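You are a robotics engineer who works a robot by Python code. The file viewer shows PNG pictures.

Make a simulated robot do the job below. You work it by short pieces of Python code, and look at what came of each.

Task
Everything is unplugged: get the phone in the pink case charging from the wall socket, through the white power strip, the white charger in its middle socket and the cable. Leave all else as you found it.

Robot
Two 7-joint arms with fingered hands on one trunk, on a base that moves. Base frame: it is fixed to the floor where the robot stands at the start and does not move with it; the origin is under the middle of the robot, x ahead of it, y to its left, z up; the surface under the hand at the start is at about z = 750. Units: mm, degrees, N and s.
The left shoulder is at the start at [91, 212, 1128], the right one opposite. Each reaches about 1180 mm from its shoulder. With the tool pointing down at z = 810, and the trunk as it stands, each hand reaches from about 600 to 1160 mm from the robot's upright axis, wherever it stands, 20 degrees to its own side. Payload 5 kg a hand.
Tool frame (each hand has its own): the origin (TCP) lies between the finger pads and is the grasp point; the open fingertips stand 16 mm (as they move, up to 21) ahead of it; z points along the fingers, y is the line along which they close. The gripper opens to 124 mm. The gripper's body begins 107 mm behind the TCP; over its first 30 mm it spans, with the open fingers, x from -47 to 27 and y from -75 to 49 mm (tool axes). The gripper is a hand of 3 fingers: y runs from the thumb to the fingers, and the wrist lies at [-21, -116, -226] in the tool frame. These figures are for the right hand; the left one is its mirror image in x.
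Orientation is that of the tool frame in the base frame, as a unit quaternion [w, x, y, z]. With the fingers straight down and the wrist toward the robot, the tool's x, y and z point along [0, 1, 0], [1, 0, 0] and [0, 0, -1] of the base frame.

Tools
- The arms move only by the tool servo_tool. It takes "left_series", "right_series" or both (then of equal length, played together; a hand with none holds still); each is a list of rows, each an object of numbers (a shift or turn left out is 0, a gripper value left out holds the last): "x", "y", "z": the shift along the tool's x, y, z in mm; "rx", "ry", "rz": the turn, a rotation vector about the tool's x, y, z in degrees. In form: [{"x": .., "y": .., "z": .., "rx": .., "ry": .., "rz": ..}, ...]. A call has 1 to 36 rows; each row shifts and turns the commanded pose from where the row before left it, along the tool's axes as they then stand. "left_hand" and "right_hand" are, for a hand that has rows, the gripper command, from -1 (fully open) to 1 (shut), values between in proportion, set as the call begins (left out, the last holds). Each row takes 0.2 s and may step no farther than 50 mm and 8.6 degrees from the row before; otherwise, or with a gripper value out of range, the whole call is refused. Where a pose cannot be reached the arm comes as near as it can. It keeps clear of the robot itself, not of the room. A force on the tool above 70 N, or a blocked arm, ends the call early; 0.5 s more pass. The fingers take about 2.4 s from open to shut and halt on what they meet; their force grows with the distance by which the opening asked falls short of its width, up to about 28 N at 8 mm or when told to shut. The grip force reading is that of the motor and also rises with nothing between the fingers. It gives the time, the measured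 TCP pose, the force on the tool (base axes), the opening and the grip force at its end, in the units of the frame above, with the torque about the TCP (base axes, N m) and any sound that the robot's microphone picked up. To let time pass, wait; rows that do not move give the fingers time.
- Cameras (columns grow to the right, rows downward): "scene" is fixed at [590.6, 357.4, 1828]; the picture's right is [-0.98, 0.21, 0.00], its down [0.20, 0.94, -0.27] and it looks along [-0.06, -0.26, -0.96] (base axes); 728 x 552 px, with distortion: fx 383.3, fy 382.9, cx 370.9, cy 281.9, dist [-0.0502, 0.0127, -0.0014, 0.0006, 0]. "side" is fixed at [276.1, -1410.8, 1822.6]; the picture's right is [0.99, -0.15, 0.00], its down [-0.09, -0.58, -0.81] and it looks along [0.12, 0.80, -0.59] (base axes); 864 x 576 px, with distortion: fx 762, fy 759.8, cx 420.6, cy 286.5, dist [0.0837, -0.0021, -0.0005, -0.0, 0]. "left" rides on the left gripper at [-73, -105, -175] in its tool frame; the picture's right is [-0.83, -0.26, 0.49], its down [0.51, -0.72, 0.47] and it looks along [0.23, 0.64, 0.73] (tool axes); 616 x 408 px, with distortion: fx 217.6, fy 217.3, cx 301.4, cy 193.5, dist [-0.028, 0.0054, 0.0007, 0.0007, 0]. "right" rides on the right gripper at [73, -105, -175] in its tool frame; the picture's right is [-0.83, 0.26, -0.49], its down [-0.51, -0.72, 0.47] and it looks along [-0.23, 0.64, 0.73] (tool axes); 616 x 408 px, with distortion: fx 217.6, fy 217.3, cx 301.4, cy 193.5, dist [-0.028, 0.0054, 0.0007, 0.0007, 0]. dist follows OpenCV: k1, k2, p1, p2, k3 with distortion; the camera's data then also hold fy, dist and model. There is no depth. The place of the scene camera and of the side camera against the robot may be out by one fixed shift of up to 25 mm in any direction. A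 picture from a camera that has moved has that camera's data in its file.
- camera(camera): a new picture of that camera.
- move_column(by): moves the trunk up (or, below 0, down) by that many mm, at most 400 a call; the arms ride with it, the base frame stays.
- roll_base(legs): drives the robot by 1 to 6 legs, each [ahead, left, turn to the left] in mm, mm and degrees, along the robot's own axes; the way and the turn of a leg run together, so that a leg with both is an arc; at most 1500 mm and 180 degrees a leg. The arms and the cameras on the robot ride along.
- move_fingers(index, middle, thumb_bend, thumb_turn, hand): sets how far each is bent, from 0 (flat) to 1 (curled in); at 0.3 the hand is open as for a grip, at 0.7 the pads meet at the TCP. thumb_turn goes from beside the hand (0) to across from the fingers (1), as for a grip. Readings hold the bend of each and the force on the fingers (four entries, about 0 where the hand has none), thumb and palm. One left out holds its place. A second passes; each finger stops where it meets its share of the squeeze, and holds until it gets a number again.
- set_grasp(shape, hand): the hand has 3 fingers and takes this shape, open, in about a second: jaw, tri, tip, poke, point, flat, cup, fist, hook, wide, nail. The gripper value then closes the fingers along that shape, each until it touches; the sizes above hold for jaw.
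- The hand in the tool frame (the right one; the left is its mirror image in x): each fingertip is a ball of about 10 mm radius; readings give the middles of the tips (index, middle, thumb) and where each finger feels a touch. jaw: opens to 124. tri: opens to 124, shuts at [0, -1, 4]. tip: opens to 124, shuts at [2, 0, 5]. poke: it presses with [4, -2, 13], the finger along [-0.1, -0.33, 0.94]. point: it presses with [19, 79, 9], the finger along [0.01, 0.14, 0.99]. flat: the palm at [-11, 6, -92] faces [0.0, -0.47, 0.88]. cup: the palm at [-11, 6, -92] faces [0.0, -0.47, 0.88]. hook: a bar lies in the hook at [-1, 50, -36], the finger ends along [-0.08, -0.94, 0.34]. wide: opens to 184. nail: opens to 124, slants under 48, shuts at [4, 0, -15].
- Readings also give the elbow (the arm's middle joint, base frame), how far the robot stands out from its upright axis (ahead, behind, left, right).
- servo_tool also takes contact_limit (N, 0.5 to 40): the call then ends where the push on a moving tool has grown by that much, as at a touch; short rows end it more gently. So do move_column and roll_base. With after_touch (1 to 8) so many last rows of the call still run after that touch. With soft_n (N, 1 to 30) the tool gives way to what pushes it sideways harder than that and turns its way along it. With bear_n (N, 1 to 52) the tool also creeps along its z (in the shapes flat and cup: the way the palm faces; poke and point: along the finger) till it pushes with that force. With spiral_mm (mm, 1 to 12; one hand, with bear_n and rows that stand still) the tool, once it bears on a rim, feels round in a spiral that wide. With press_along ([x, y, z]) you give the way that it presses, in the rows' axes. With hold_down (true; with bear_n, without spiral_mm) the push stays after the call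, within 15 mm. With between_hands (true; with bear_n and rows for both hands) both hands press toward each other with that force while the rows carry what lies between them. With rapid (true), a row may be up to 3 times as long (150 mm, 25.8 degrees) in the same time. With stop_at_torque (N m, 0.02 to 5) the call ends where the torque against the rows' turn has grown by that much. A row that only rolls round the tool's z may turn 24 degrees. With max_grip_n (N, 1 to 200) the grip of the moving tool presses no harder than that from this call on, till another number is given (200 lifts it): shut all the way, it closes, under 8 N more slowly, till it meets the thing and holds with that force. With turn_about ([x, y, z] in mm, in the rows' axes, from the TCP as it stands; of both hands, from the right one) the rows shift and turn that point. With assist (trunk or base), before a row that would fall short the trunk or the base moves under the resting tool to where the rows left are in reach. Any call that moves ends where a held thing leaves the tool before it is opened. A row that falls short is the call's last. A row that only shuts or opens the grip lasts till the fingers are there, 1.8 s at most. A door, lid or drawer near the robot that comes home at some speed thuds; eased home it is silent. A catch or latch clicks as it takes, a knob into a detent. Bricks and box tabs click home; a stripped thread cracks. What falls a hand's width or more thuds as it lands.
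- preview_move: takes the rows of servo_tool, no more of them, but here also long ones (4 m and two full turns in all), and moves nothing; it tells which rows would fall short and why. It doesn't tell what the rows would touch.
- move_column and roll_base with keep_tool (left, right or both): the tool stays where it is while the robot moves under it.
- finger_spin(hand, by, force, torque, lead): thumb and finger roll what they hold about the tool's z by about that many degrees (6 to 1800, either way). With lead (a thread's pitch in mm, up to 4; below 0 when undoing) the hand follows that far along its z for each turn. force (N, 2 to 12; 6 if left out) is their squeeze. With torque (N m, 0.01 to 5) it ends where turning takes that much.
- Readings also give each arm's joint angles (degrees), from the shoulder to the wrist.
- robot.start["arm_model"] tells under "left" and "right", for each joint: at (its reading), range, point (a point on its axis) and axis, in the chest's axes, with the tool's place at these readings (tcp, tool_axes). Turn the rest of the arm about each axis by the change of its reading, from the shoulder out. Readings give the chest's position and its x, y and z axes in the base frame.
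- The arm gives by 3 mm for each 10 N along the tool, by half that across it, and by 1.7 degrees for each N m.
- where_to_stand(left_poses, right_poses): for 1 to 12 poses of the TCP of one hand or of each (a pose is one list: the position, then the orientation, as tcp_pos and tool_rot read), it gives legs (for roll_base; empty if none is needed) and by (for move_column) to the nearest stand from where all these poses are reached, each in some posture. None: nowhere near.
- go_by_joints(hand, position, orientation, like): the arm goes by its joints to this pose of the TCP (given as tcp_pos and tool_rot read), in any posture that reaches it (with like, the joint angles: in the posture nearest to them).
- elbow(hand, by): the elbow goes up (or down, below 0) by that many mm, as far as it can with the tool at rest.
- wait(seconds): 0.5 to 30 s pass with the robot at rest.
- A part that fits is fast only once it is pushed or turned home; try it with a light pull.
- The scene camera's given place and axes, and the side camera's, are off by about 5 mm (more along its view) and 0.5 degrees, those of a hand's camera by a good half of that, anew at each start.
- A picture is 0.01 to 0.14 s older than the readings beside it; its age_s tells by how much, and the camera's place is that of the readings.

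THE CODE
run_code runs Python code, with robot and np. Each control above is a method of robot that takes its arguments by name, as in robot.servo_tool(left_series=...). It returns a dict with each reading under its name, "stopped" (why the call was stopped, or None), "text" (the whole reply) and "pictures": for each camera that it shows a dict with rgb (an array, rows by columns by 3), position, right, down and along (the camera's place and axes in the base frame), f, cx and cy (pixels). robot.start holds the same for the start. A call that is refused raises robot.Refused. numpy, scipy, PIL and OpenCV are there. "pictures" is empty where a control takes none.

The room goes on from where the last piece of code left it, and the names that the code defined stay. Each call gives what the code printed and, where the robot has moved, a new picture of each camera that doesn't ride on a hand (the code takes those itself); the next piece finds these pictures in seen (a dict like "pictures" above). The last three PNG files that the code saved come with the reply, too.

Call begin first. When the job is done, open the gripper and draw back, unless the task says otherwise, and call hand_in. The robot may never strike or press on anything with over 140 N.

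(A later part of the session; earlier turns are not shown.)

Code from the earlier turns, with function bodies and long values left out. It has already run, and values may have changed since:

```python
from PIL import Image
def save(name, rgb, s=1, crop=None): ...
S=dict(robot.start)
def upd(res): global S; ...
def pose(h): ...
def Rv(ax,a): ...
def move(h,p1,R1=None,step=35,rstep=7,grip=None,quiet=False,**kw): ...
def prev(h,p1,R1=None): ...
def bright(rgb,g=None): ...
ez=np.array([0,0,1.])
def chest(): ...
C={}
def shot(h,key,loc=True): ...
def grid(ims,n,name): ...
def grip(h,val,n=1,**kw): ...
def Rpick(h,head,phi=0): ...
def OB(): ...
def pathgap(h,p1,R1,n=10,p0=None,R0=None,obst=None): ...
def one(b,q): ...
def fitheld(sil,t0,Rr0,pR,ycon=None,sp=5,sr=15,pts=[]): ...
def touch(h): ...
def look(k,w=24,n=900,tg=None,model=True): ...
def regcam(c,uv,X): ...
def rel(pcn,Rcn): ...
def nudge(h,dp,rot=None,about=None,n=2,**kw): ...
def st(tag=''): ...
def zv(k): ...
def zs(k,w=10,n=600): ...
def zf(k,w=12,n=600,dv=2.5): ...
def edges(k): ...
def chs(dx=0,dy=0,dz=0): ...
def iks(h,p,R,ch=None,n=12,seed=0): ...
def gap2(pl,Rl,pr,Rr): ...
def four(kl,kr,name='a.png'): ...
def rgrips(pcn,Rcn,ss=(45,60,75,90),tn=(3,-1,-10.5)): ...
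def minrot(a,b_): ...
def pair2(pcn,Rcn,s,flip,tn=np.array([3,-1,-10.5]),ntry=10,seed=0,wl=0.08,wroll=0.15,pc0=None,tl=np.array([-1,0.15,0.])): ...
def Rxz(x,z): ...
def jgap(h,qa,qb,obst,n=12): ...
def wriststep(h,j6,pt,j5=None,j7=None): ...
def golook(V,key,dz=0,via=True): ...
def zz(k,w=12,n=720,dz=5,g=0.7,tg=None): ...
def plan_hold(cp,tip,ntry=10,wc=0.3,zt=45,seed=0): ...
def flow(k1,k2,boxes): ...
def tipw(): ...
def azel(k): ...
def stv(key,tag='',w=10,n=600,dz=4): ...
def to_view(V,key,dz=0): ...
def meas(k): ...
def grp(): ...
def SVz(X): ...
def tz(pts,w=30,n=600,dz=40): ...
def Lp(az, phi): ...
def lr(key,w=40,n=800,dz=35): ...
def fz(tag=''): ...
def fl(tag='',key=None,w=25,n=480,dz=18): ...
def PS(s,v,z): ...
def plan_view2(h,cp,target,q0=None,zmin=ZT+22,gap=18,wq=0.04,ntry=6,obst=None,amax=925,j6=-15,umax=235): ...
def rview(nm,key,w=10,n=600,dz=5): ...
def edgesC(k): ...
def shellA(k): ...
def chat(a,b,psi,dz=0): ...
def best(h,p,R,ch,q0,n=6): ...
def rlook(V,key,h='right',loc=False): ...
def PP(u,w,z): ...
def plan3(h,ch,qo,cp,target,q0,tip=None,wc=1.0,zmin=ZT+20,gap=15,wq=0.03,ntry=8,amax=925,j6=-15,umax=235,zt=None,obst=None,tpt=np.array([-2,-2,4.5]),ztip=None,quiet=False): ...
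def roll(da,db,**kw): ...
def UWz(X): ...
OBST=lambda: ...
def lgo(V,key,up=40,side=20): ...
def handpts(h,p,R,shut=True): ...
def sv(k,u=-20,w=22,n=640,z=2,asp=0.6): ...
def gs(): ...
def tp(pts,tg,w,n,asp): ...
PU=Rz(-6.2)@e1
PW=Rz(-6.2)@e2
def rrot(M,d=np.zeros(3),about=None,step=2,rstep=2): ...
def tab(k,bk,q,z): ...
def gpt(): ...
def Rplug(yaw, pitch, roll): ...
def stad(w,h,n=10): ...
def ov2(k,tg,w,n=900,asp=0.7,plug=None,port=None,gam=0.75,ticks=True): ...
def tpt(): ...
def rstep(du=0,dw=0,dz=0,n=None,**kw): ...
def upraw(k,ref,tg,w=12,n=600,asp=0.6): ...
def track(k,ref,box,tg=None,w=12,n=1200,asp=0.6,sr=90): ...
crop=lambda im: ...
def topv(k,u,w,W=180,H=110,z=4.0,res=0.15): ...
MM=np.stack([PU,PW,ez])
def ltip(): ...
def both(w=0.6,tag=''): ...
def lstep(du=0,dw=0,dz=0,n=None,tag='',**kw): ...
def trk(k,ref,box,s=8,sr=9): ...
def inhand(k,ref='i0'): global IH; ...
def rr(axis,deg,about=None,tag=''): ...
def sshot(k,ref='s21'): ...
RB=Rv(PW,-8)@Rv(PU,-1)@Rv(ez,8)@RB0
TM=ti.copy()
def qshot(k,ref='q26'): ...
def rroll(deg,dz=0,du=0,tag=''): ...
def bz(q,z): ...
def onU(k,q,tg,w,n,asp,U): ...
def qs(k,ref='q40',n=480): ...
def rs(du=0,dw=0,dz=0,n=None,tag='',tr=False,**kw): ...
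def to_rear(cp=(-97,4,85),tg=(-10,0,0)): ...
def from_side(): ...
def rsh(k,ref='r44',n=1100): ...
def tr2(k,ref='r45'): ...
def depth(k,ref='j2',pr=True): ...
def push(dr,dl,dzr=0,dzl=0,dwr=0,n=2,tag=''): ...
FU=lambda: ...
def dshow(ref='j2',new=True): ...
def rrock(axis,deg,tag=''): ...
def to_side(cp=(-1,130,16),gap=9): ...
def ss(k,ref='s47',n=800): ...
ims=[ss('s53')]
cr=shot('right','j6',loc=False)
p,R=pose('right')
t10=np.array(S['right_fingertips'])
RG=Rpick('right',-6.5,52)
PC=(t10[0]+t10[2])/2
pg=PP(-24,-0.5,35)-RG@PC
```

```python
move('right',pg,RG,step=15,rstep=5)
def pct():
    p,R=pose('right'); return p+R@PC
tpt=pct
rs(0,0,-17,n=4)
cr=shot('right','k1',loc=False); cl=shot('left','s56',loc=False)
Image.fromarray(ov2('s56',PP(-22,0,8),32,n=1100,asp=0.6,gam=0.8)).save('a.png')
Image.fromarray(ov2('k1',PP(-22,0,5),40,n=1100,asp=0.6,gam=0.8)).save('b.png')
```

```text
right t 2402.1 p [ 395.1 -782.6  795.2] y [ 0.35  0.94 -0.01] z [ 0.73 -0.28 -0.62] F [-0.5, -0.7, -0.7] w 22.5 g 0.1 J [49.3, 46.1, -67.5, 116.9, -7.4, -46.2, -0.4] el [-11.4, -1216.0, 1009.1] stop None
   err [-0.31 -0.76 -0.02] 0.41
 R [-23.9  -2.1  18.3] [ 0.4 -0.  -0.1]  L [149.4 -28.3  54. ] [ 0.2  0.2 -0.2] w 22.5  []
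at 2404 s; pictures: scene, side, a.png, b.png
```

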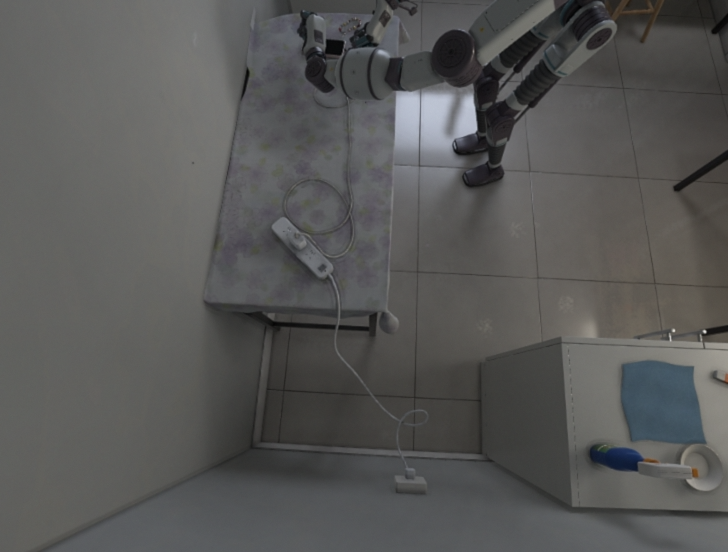

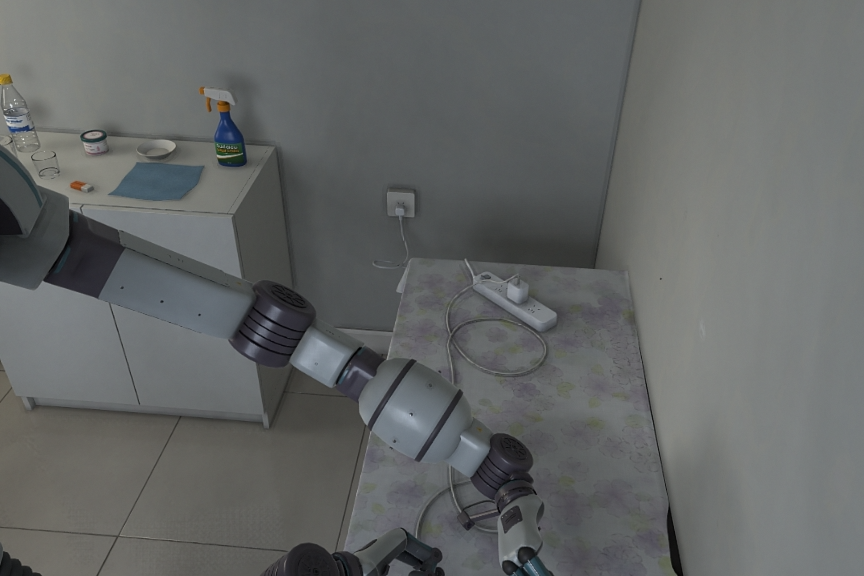

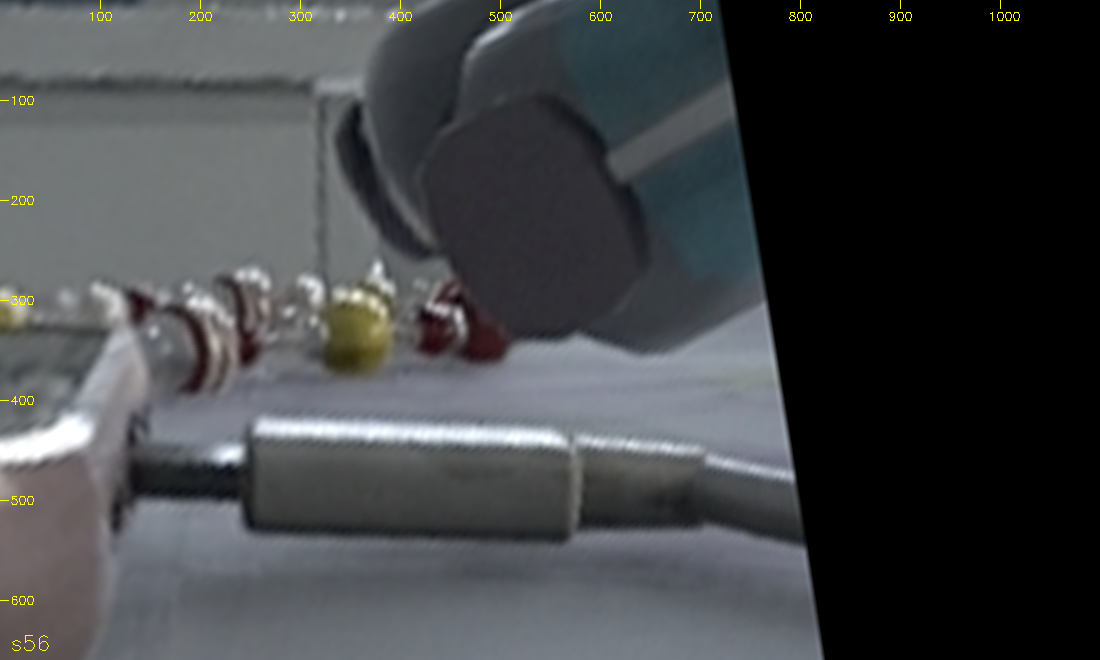

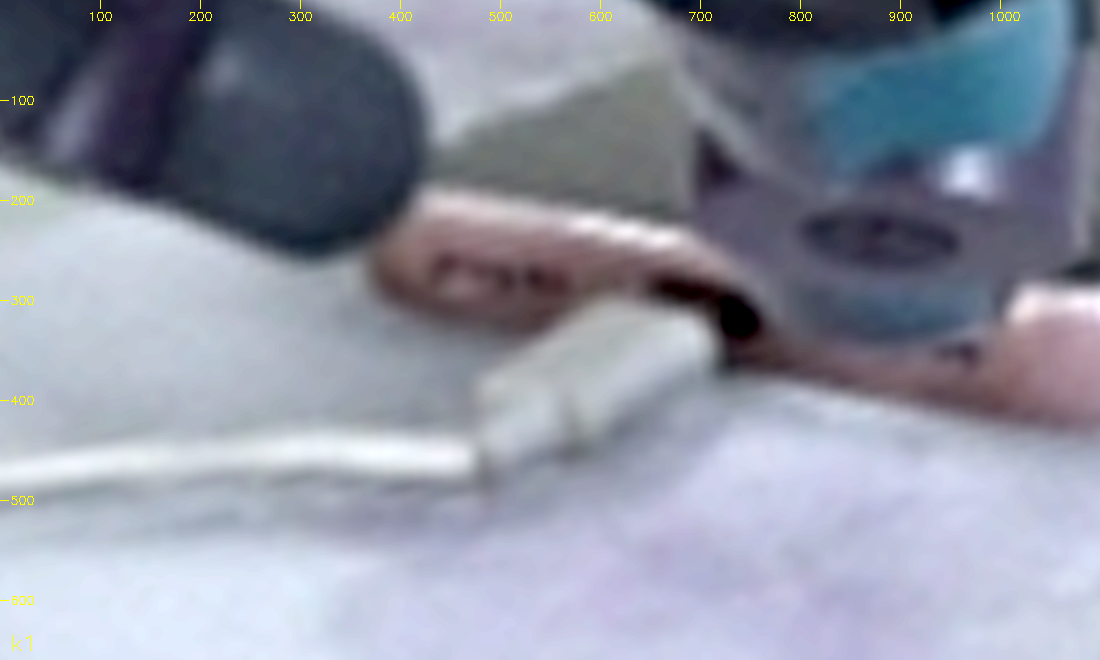

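```python
from_side()
pB=PP(168,-2,9)-RB@TM
assert pathgap('left',pB+40*ez,RB)>10
move('left',pB+40*ez,RB,step=25,rstep=5,quiet=True)
move('left',pB,RB,step=10,quiet=True); both()
rs(4.0,1.0,-9,n=4)
c=shot('left','b7',loc=False); shot('right','k2',loc=False)
Image.fromarray(topv('b7',-15,0,W=90,H=80,z=0,res=0.09)).save('a.png'); save('b.png',bright(c['rgb']),2)
print(UWz(c['position']))
```

```text
path gap 42 zmin 789 amax 808 rot 57
 R [-25.1  -1.9  17.7] [-0.2 -0.  -0. ]  L [169.6  -3.    8.5] [-0.2  0.3  0. ] w 22.5  []
 R [-19.9  -0.9   9. ] [ 0.1 -0.2  0. ]  L [169.6  -3.1   8.5] [ 0.3  0.1 -0. ] w 22.5  []
[ 57.   99.3 171.9]
at 2417 s; pictures: scene, side, a.png, b.png
```

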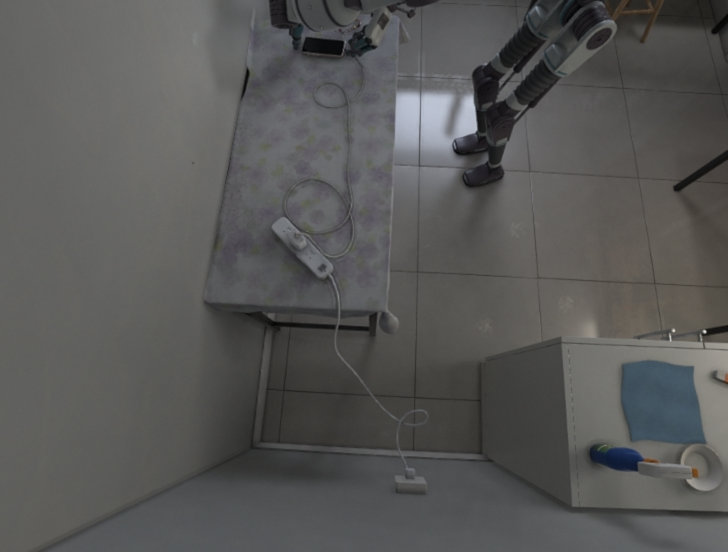

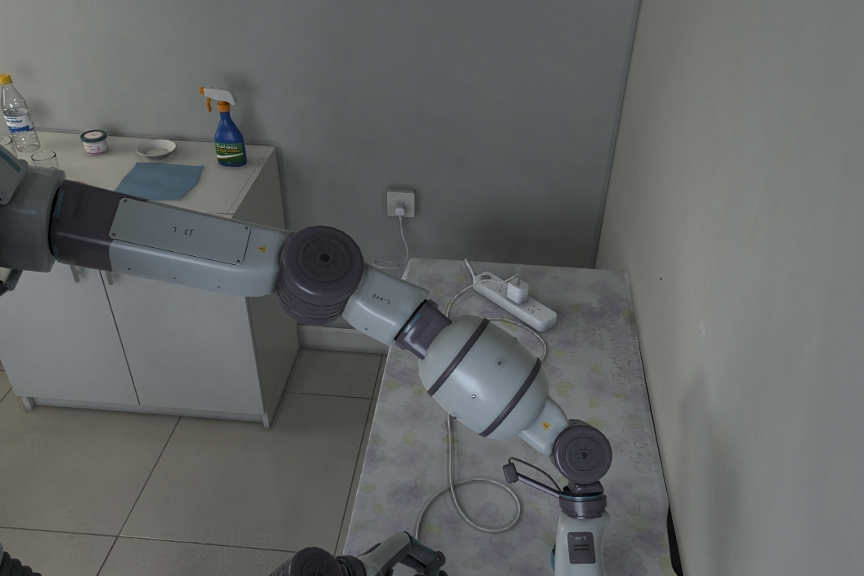

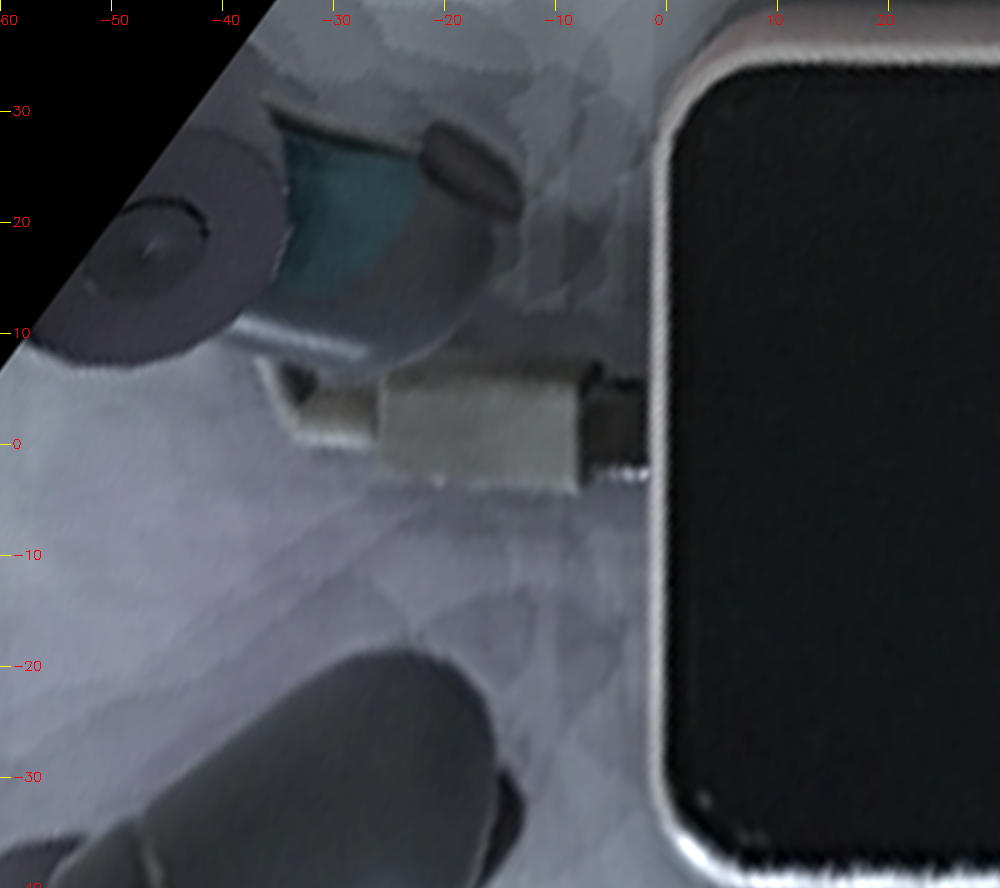

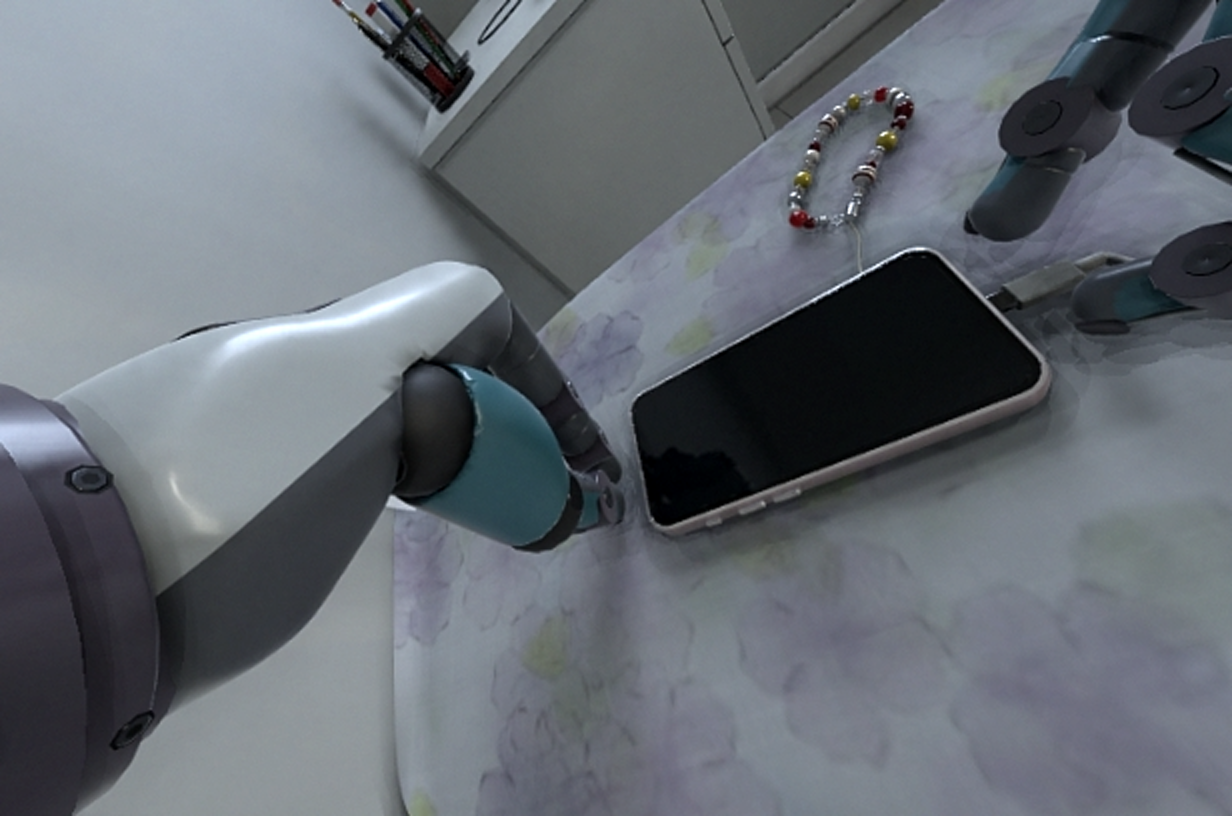

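```python
rs(0.8,2.5,-2)
for i in range(8):
    rs(0,0,-1.0)
    if S['right_mean force'][2]>0.9: break
print(touch('right'),S['right_finger forces'],S['right_moment'])
def tv(k,ref='b7',W=70,H=56,res=0.08,u=-14):
    c=shot('left',k,loc=False); C[k]=dict(C[ref],rgb=c['rgb']); return topv(k,u,1,W=W,H=H,z=0,res=res)
im=tv('b8'); shot('right','k3',loc=False)
grid([im,ov2('k3',PP(-22,0,2),35,n=875,asp=0.8,gam=0.8)],2,'a.png')
```

```text
R [-19.5   1.6   7.7] [ 0.4  0.2 -0.3]  L [169.7  -3.    8.5] [-0.   0.   0.1] w 22.5  []
 R [-19.6   1.9   5.3] [ 0.   0.3 -0.1]  L [169.7  -3.    8.5] [-0.2 -0.1  0.1] w 22.5  []
 R [-19.7   1.1   6.3] [0.1 0.  0.1]  L [169.7  -3.    8.5] [0.1 0.2 0.2] w 22.5  []
 R [-18.8   1.4   5.6] [0.3 0.3 0.9]  L [169.6  -3.1   8.5] [ 0.2 -0.1 -0.2] w 22.5  []
 R [-20.    1.6   5. ] [-0.1 -0.6  2.9]  L [169.4  -3.1   8.5] [ 0.2  0.1 -0. ] w 24.3  []
['right_touch: [[4.4, 24.2, 16.1], -, -]'] [2.9, 0.1, 0.0, 0.1, 0.0, 0.0] [0.05, -0.06, 0.04]
at 2427 s; pictures: scene, side, a.png
```

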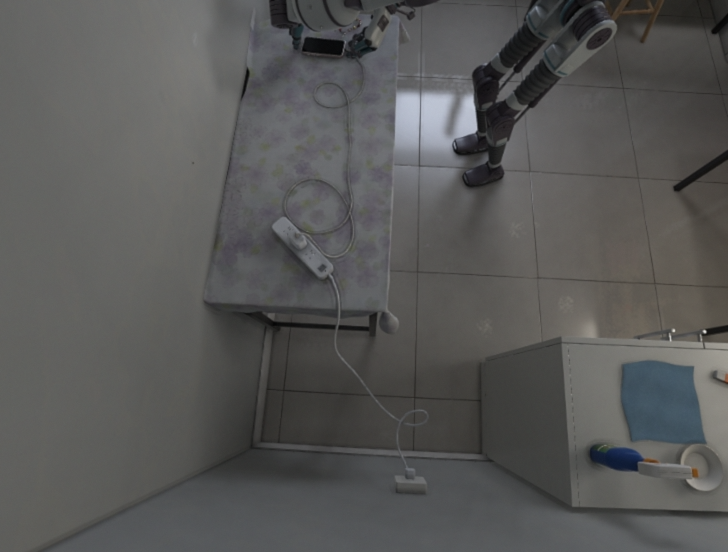

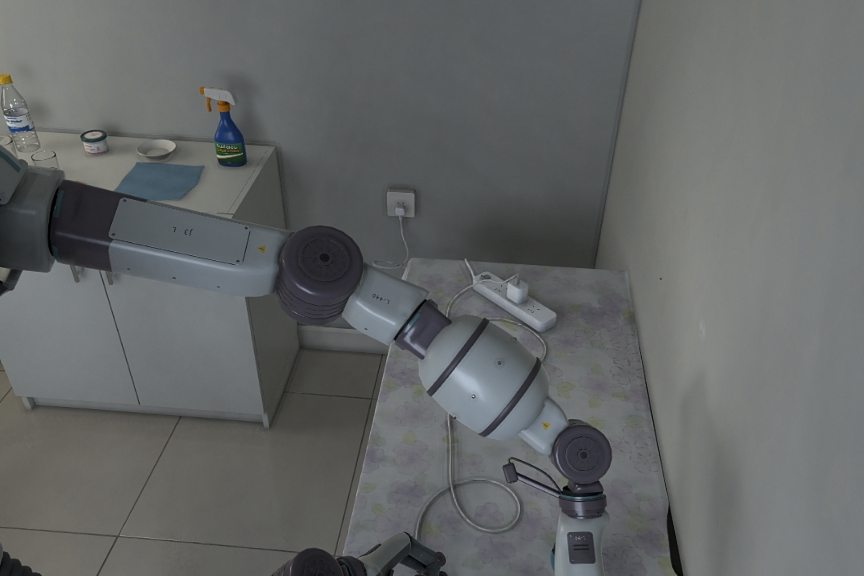

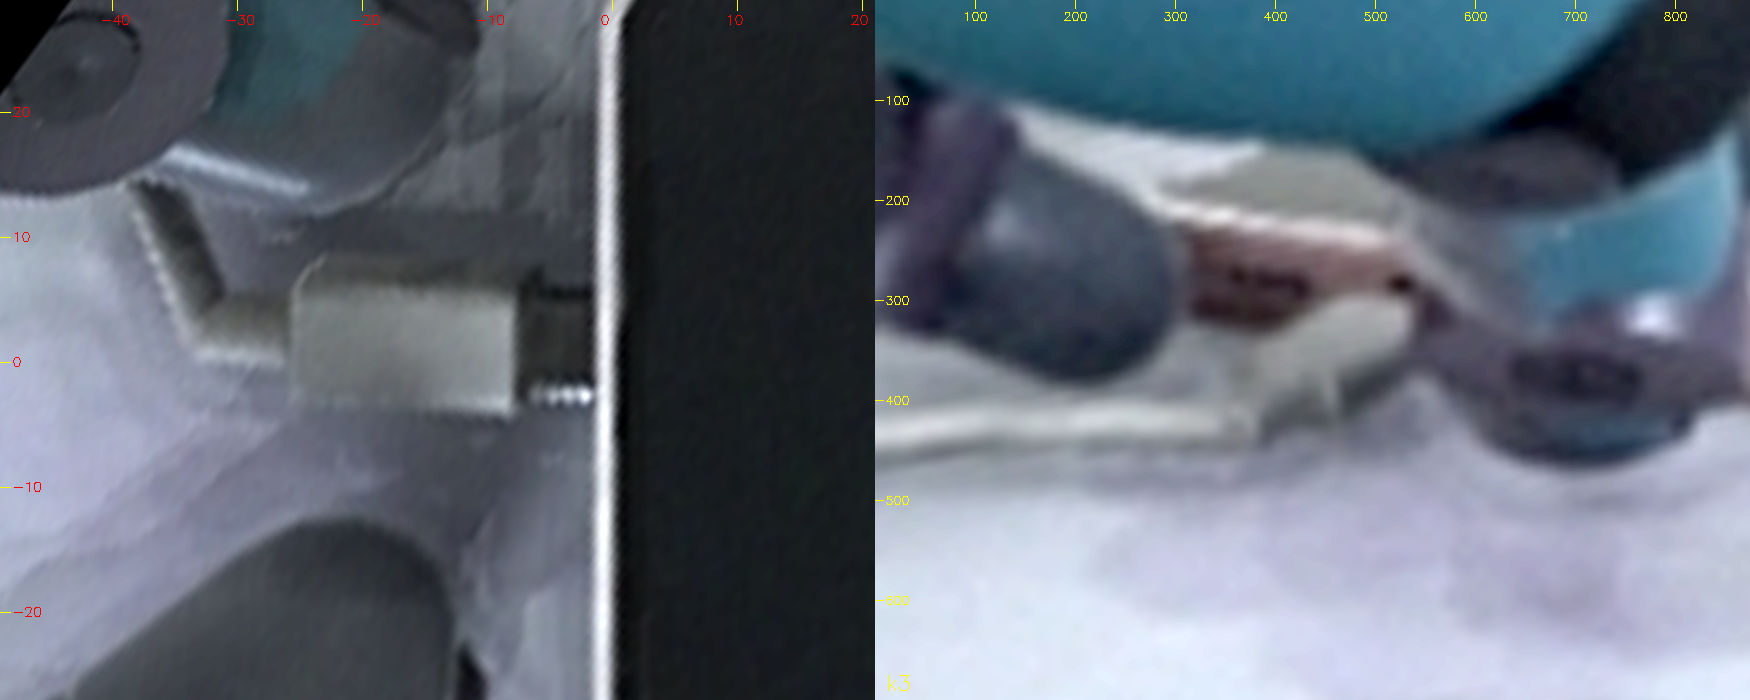

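```python
p,R=pose('right'); rrot(Rv(PW,-8)@Rv(PU,2),d=0.6*ez,about=pct(),step=1,rstep=1.5); both()
grip('right',0.76,5); both(); print(S['right_fingertips'])
for i in range(5):
    if S['right_mean force'][2]>0.9: break
    rs(0,0,-0.7)
print(touch('right'),S['right_finger forces'])
im=tv('b9'); shot('right','k4',loc=False)
grid([im,ov2('k4',PP(-22,0,2),35,n=875,asp=0.8,gam=0.8)],2,'a.png')
```

```text
R [-18.8   1.    3.5] [-0.2 -0.2 -0.3]  L [169.7  -3.    8.6] [ 0.   0.1 -0.2] w 24.4  []
 R [-18.9   0.8   3.4] [-0.2 -0.5  1.1]  L [169.6  -3.1   8.5] [0.  0.  0.3] w 16.1  []
[[2.4, 18.0, 4.9], [-12.8, -3.7, -56.7], [0.2, -17.7, 3.8]]
[] [0.1, 0.0, 0.0, 0.0, 0.0, 0.1]
at 2435 s; pictures: scene, side, a.png
```

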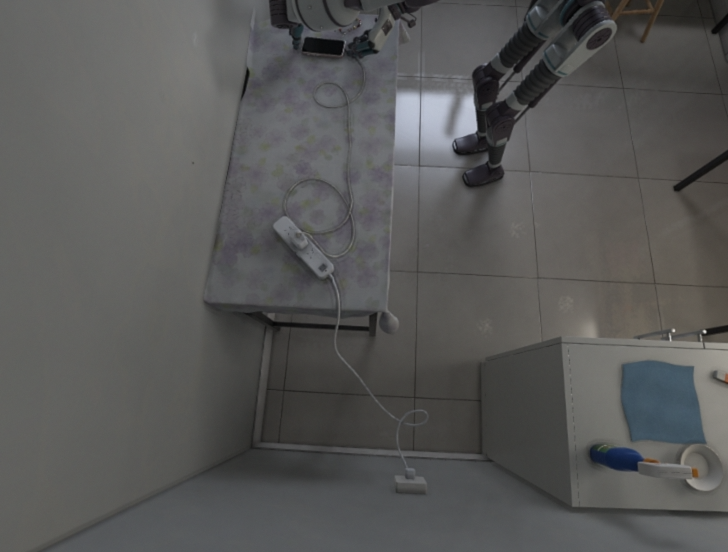

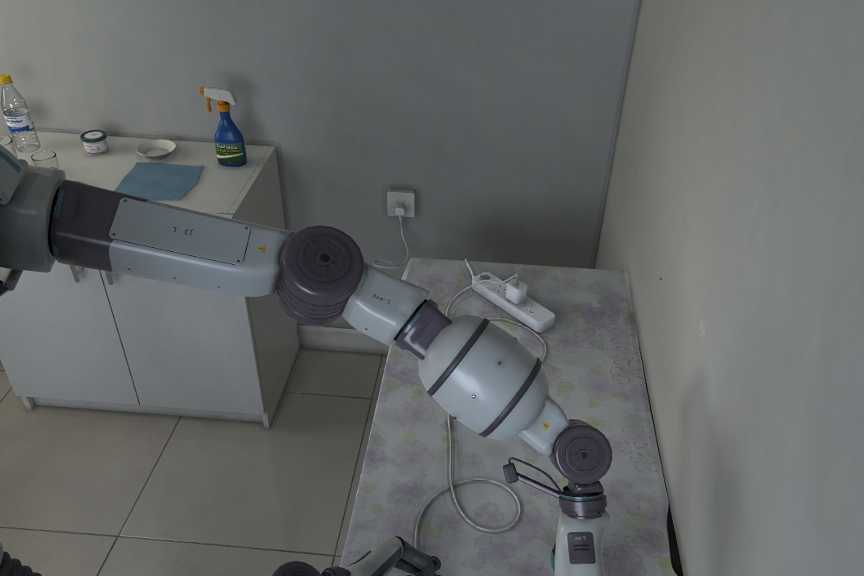

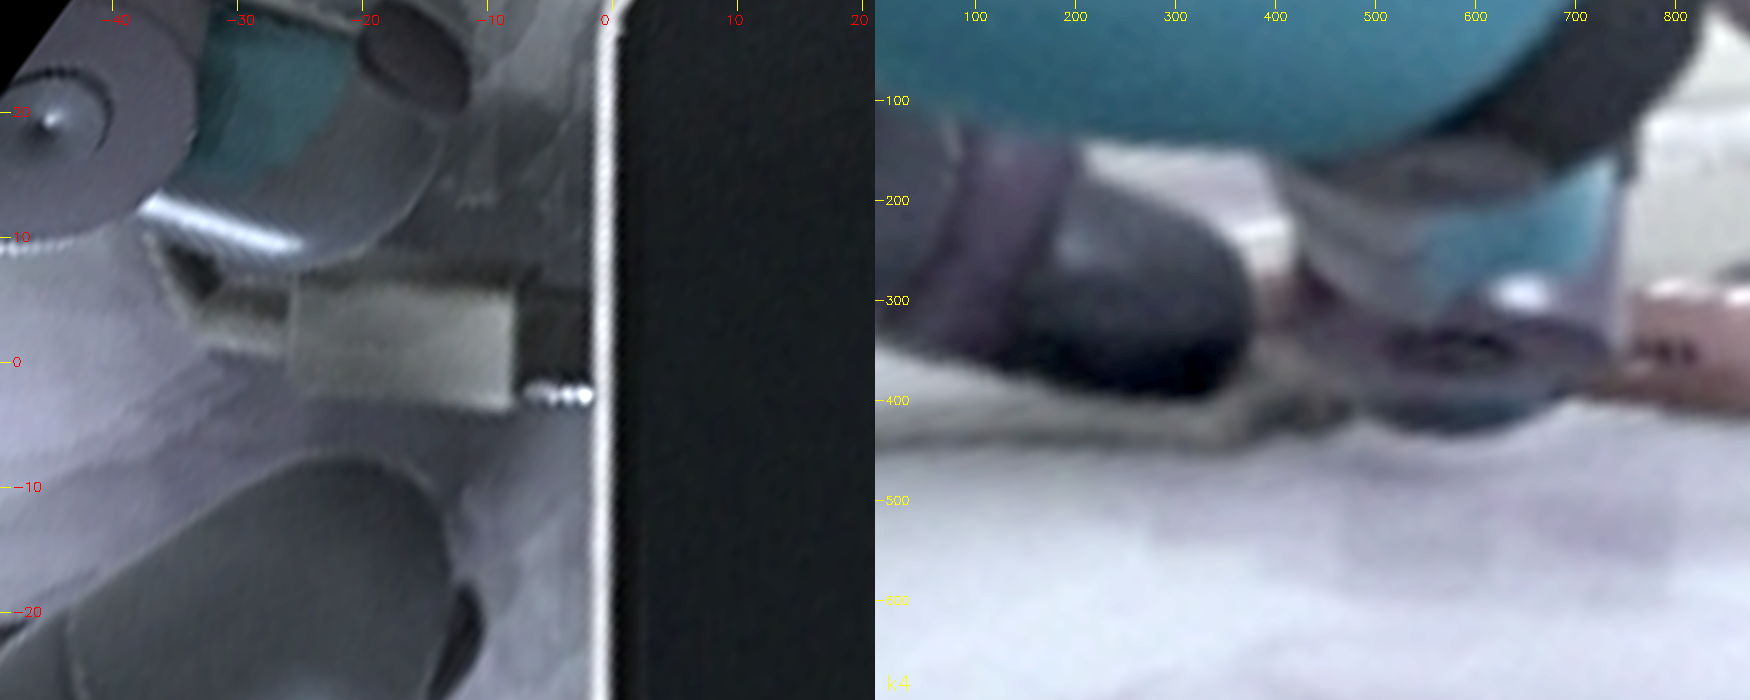

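```python
both(1.0)
rrot(Rv(ez,-8),d=1.0*PU+0.3*ez,about=pct(),step=1,rstep=1.5); both(); ims=[tv('b10')]
grip('right',1.0,8,max_grip_n=5); both(); gs(); ims.append(tv('b11')); shot('right','k5',loc=False)
grid(ims,2,'a.png'); Image.fromarray(ov2('k5',PP(-22,0,2),35,n=875,asp=0.6,gam=0.8)).save('b.png')
```

```text
R [-19.    1.    3.7] [-0.3 -0.3  1. ]  L [169.6  -3.1   8.6] [ 0.2 -0.1 -0.1] w 14.2  []
 R [-20.    2.9   5.4] [ 0.3 -0.3 -0.2]  L [169.6  -3.1   8.5] [ 0.1 -0.   0.2] w 14.6  []
 R [-19.4   2.3   5.4] [-0.5  1.3  3.7]  L [168.4  -1.3   8.9] [0.  0.2 0.1] w 0.0  []
  grip 4.6 3.8 5.4 [3.2, 8.9, 5.9] [-1.4, -7.1, 2.8] ['right_touch: [[6.0, 2.9, 7.4], -, [4.8, -4.6, 6.9]]']
at 2446 s; pictures: scene, side, a.png, b.png
```

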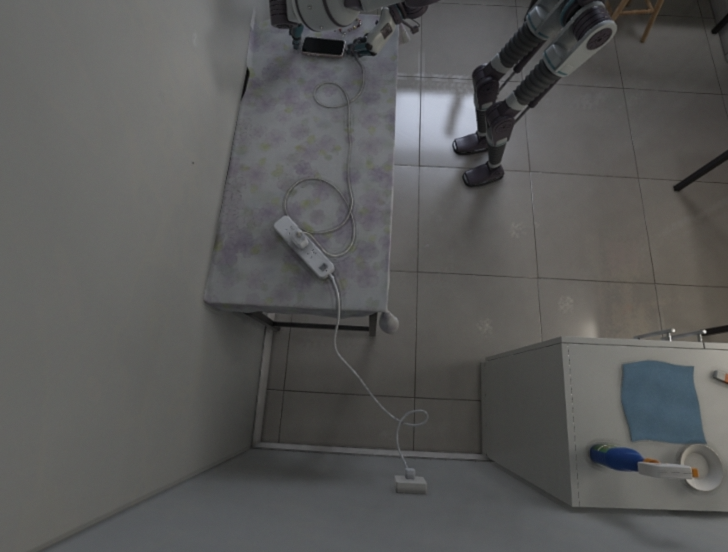

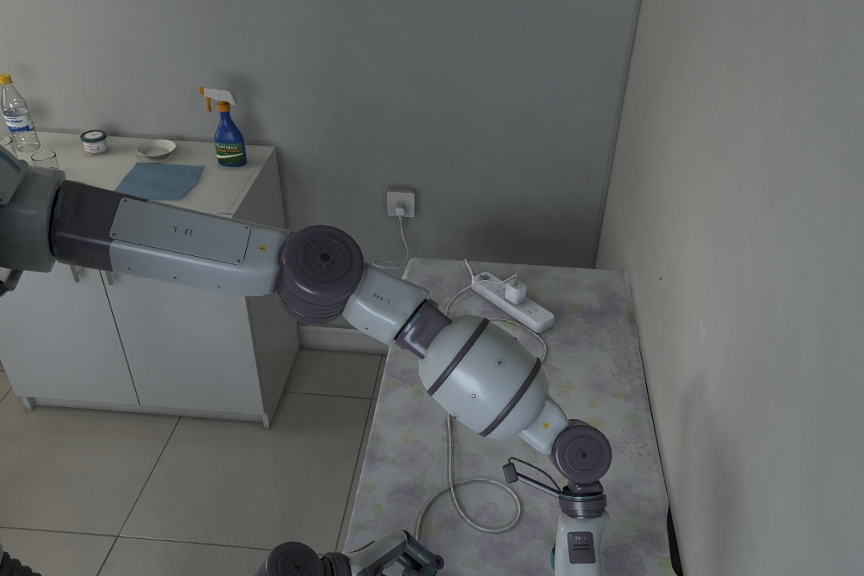

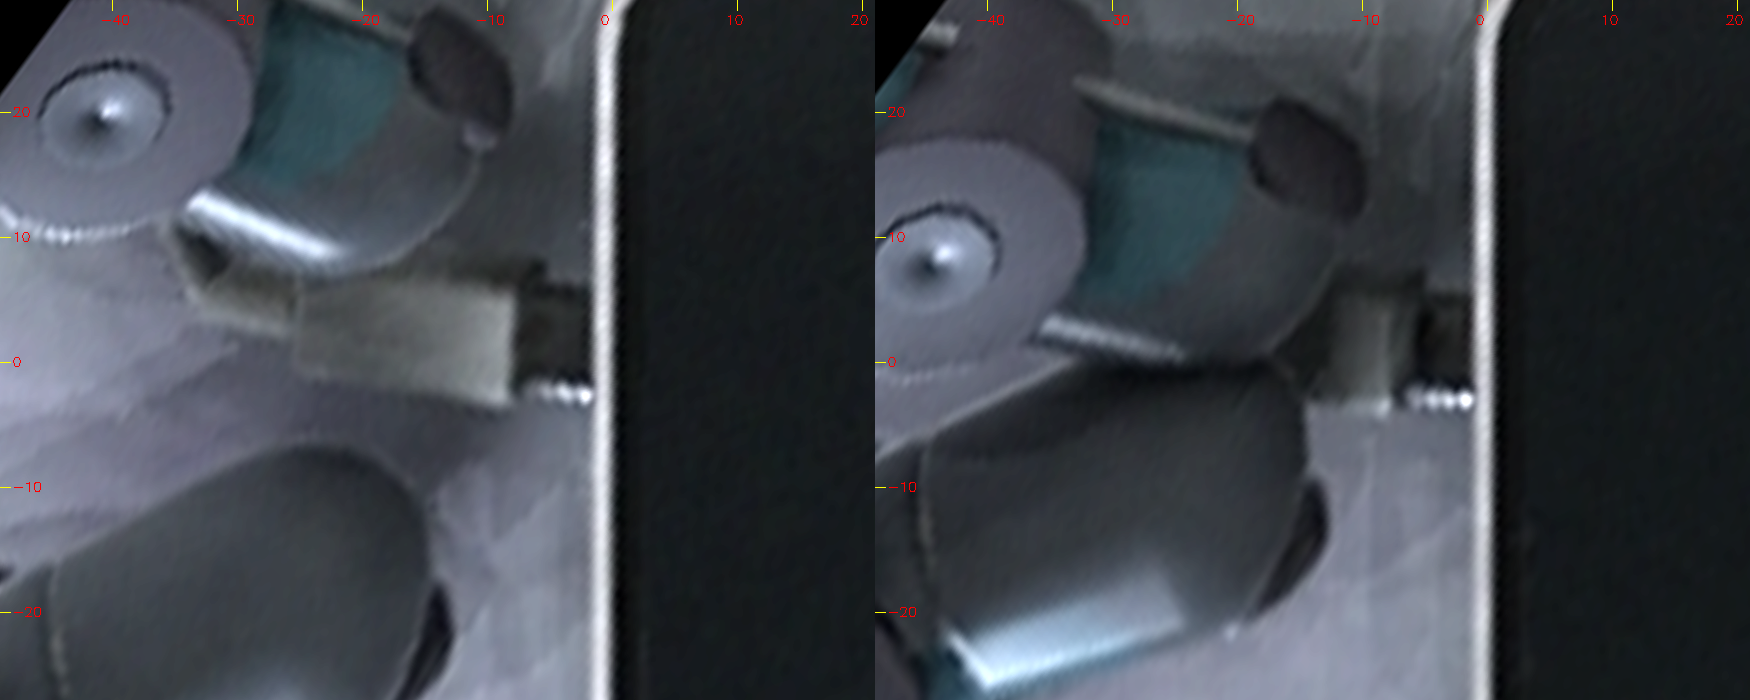

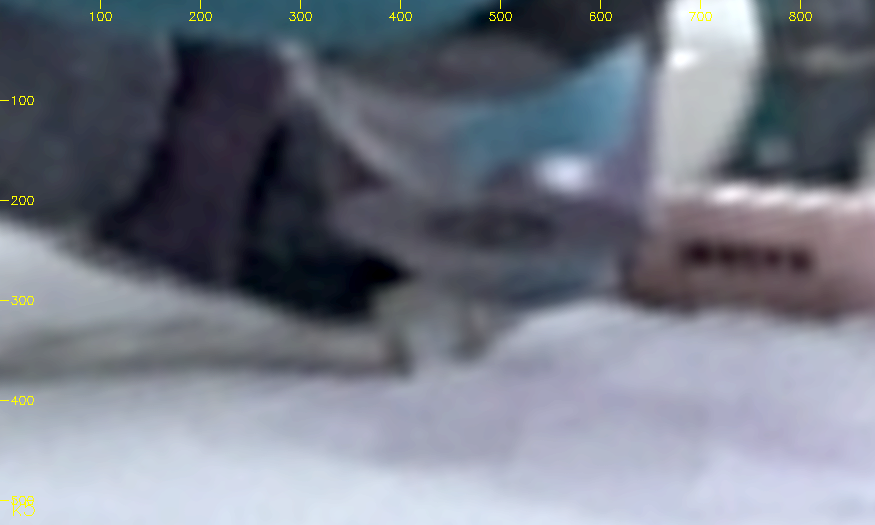

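```python
grip('right',0.62,6); both()
rs(0,0,14,n=5)
im=tv('b12'); shot('right','k6',loc=False)
grid([im,ov2('k6',PP(-18,0,0),30,n=875,asp=0.8,gam=0.8)],2,'a.png')
```

```text
R [-19.    2.4   3.7] [ 0.3  0.1 -0.1]  L [168.7  -1.3   8.8] [-0.1 -0.1  0.1] w 24.5  []
 R [-18.9   1.6  17.8] [-0.   0.1  0. ]  L [168.6  -1.4   8.7] [-0.4 -0.2 -0.1] w 24.5  []
at 2454 s; pictures: scene, side, a.png
```

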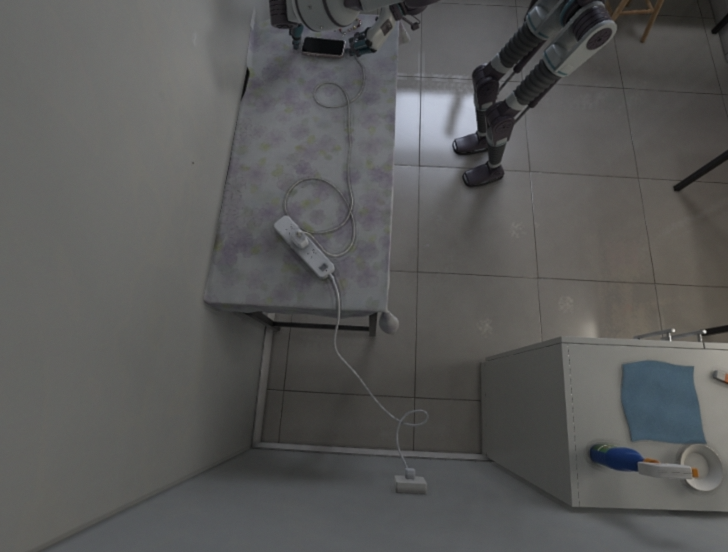

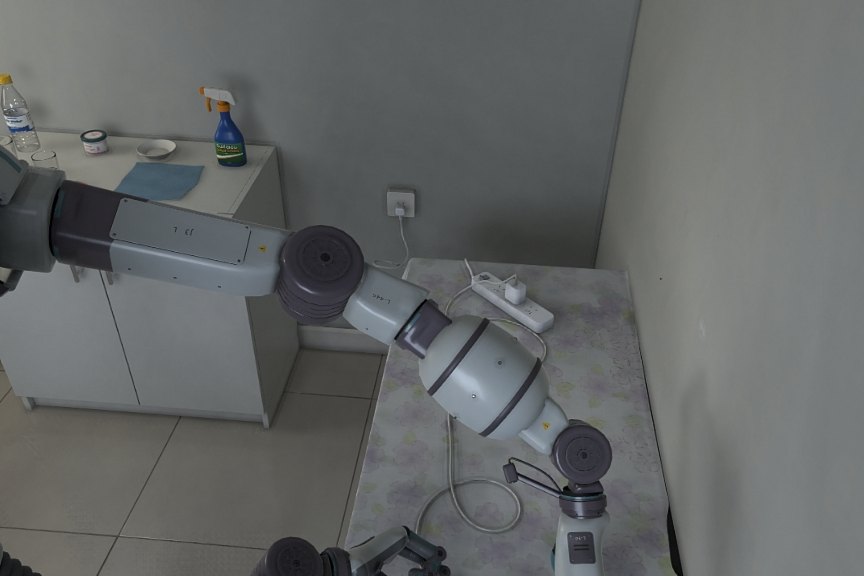

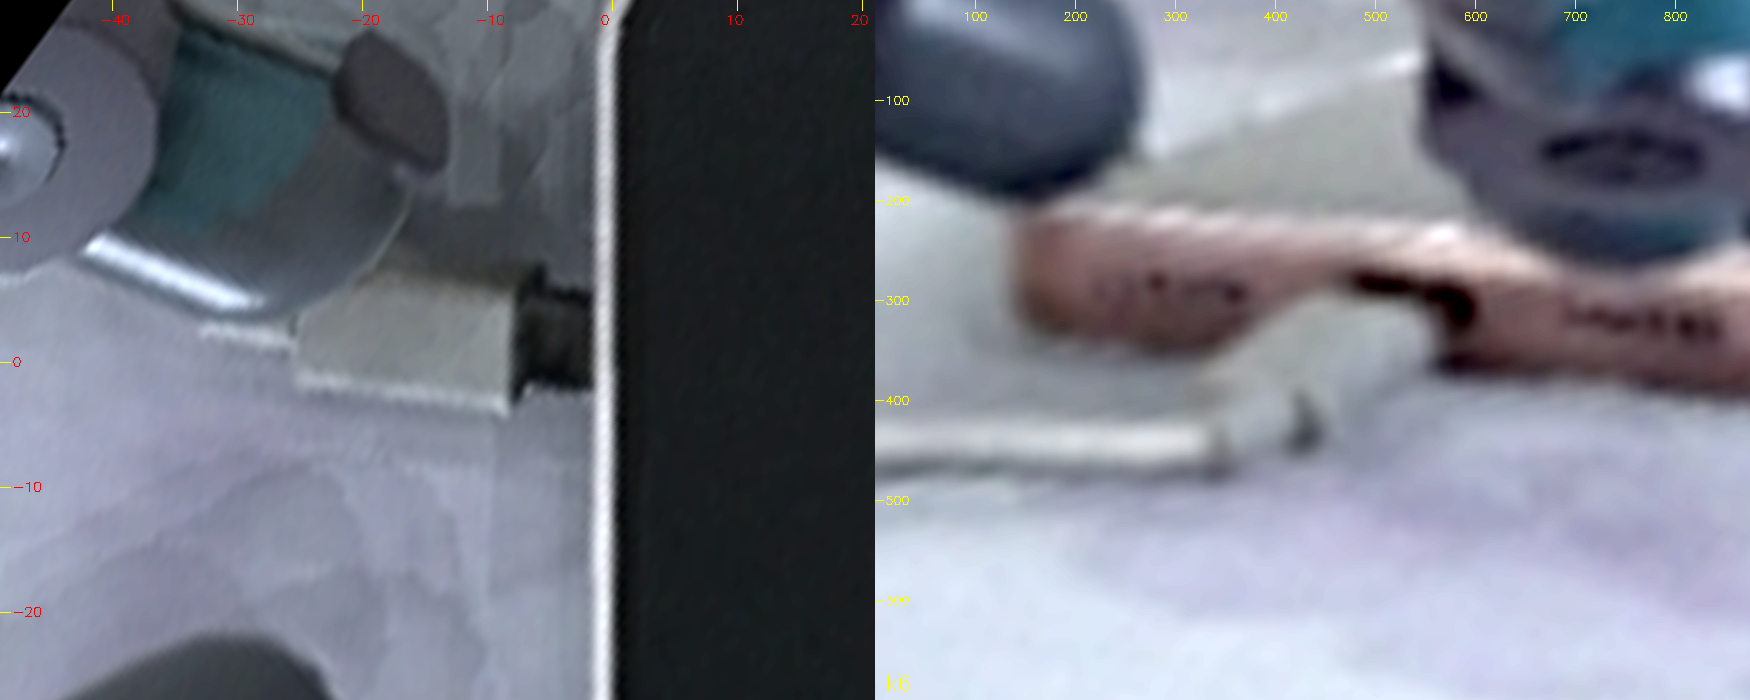

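```python
p,R=pose('right'); move('right',p+25*ez-15*PU,R,step=12,quiet=True)
upd(robot.set_grasp(shape='nail',hand='right')); upd(robot.wait(seconds=1.0))
grip('right',0.70,8,max_grip_n=4); print(S['right_width'],S['right_fingertips'])
RN=Rpick('right',-6.5-4); PC=np.array([4.0,-0.3,-7.5])
pg=PP(-19,0.8,28)-RN@PC
print(pathgap('right',pg,RN))
move('right',pg,RN,step=15,rstep=5)
lstep(3,0,8); p,R=pose('left'); move('left',p+40*ez,R,step=12,quiet=True)
def to_low(cp=(-112,0,28),frm_high=True):
    qo=S['right_joint angles']
    V2=plan3('left',chest(),qo,PP(-97,4,85),PP(-10,0,0),[30,4,-27,93,-40,-26,45],ntry=1,gap=12,j6=-16,quiet=True)
    V4=plan3('left',chest(),qo,PP(*cp),PP(-20,0,0),[30,10,-41,94,-71,-51,48],ntry=1,gap=12,j6=-16)
    w0=V2[0]+35*PW+10*PU+30*ez; w=V4[0]+15*ez-10*PU+10*PW
    assert pathgap('left',w0,V2[1])>10; move('left',w0,V2[1],step=25,rstep=5,quiet=True)
    assert pathgap('left',w,V4[1])>10; move('left',w,V4[1],step=25,rstep=6,quiet=True); move('left',V4[0],V4[1],step=10,quiet=True); both(); return V4
to_low(); rs(0,0,-18,n=4)
c=shot('left','u1',loc=False); cr=shot('right','u1r',loc=False); print(UWz(c['position']),np.round(S['left_joint angles']))
grid([ov2('u1',PP(-22,0,2),20,n=900,asp=0.8,gam=0.6),topv('u1r',-20,0,W=72,H=57.6,z=0,res=0.08)],2,'a.png')
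```

```text
18.0 [[4.7, 19.8, -13.3], [-13.1, -4.0, -55.9], [3.3, -21.0, -16.5]]
path gap 12 zmin 755 amax 637 rot 60
11.99123250963261
right t 2465.9 p [ 407.2 -786.5  776.8] y [ 0.42  0.91 -0.  ] z [ 0. -0. -1.] F [1.0, -0.5, -0.4] w 18.0 g 0.1 J [64.0, 44.4, -65.8, 98.3, 70.8, -49.7, -22.1] el [65.1, -1206.9, 1065.6] stop None
   err [ 0.23 -0.86  0.  ] 0.41
 R [-18.5  -0.2  28. ] [-0.1 -0.3  0. ]  L [172.1  -1.   15.8] [-0.   0.3  0.1] w 18.0  []
   cost 0 cam [-112.    0.   28.] tcp [ 14. 173.  50.] z [ 0.45  0.74 -0.51] y [ 0.78 -0.05  0.62] q [ 30.   9. -41.  94. -70. -55.  45.] gap 12 uv [506.  53.]
path gap 35 zmin 796 amax 813 rot 100
path gap 28 zmin 781 amax 728 rot 43
 R [-18.5  -0.2  28. ] [ 0.1 -0.3 -0.3]  L [ 24.3 174.4  49.6] [-0. -0.  0.] w 18.0  []
 R [-18.   -0.4  10.9] [ 0.  -0.3  0.2]  L [ 24.4 174.5  49.6] [0.2 0.  0.2] w 18.0  []
[-110.2   -1.3   27.8] [ 70.  25. -98.  94. -37. -92.  73.]
at 2481 s; pictures: scene, side, a.png
```

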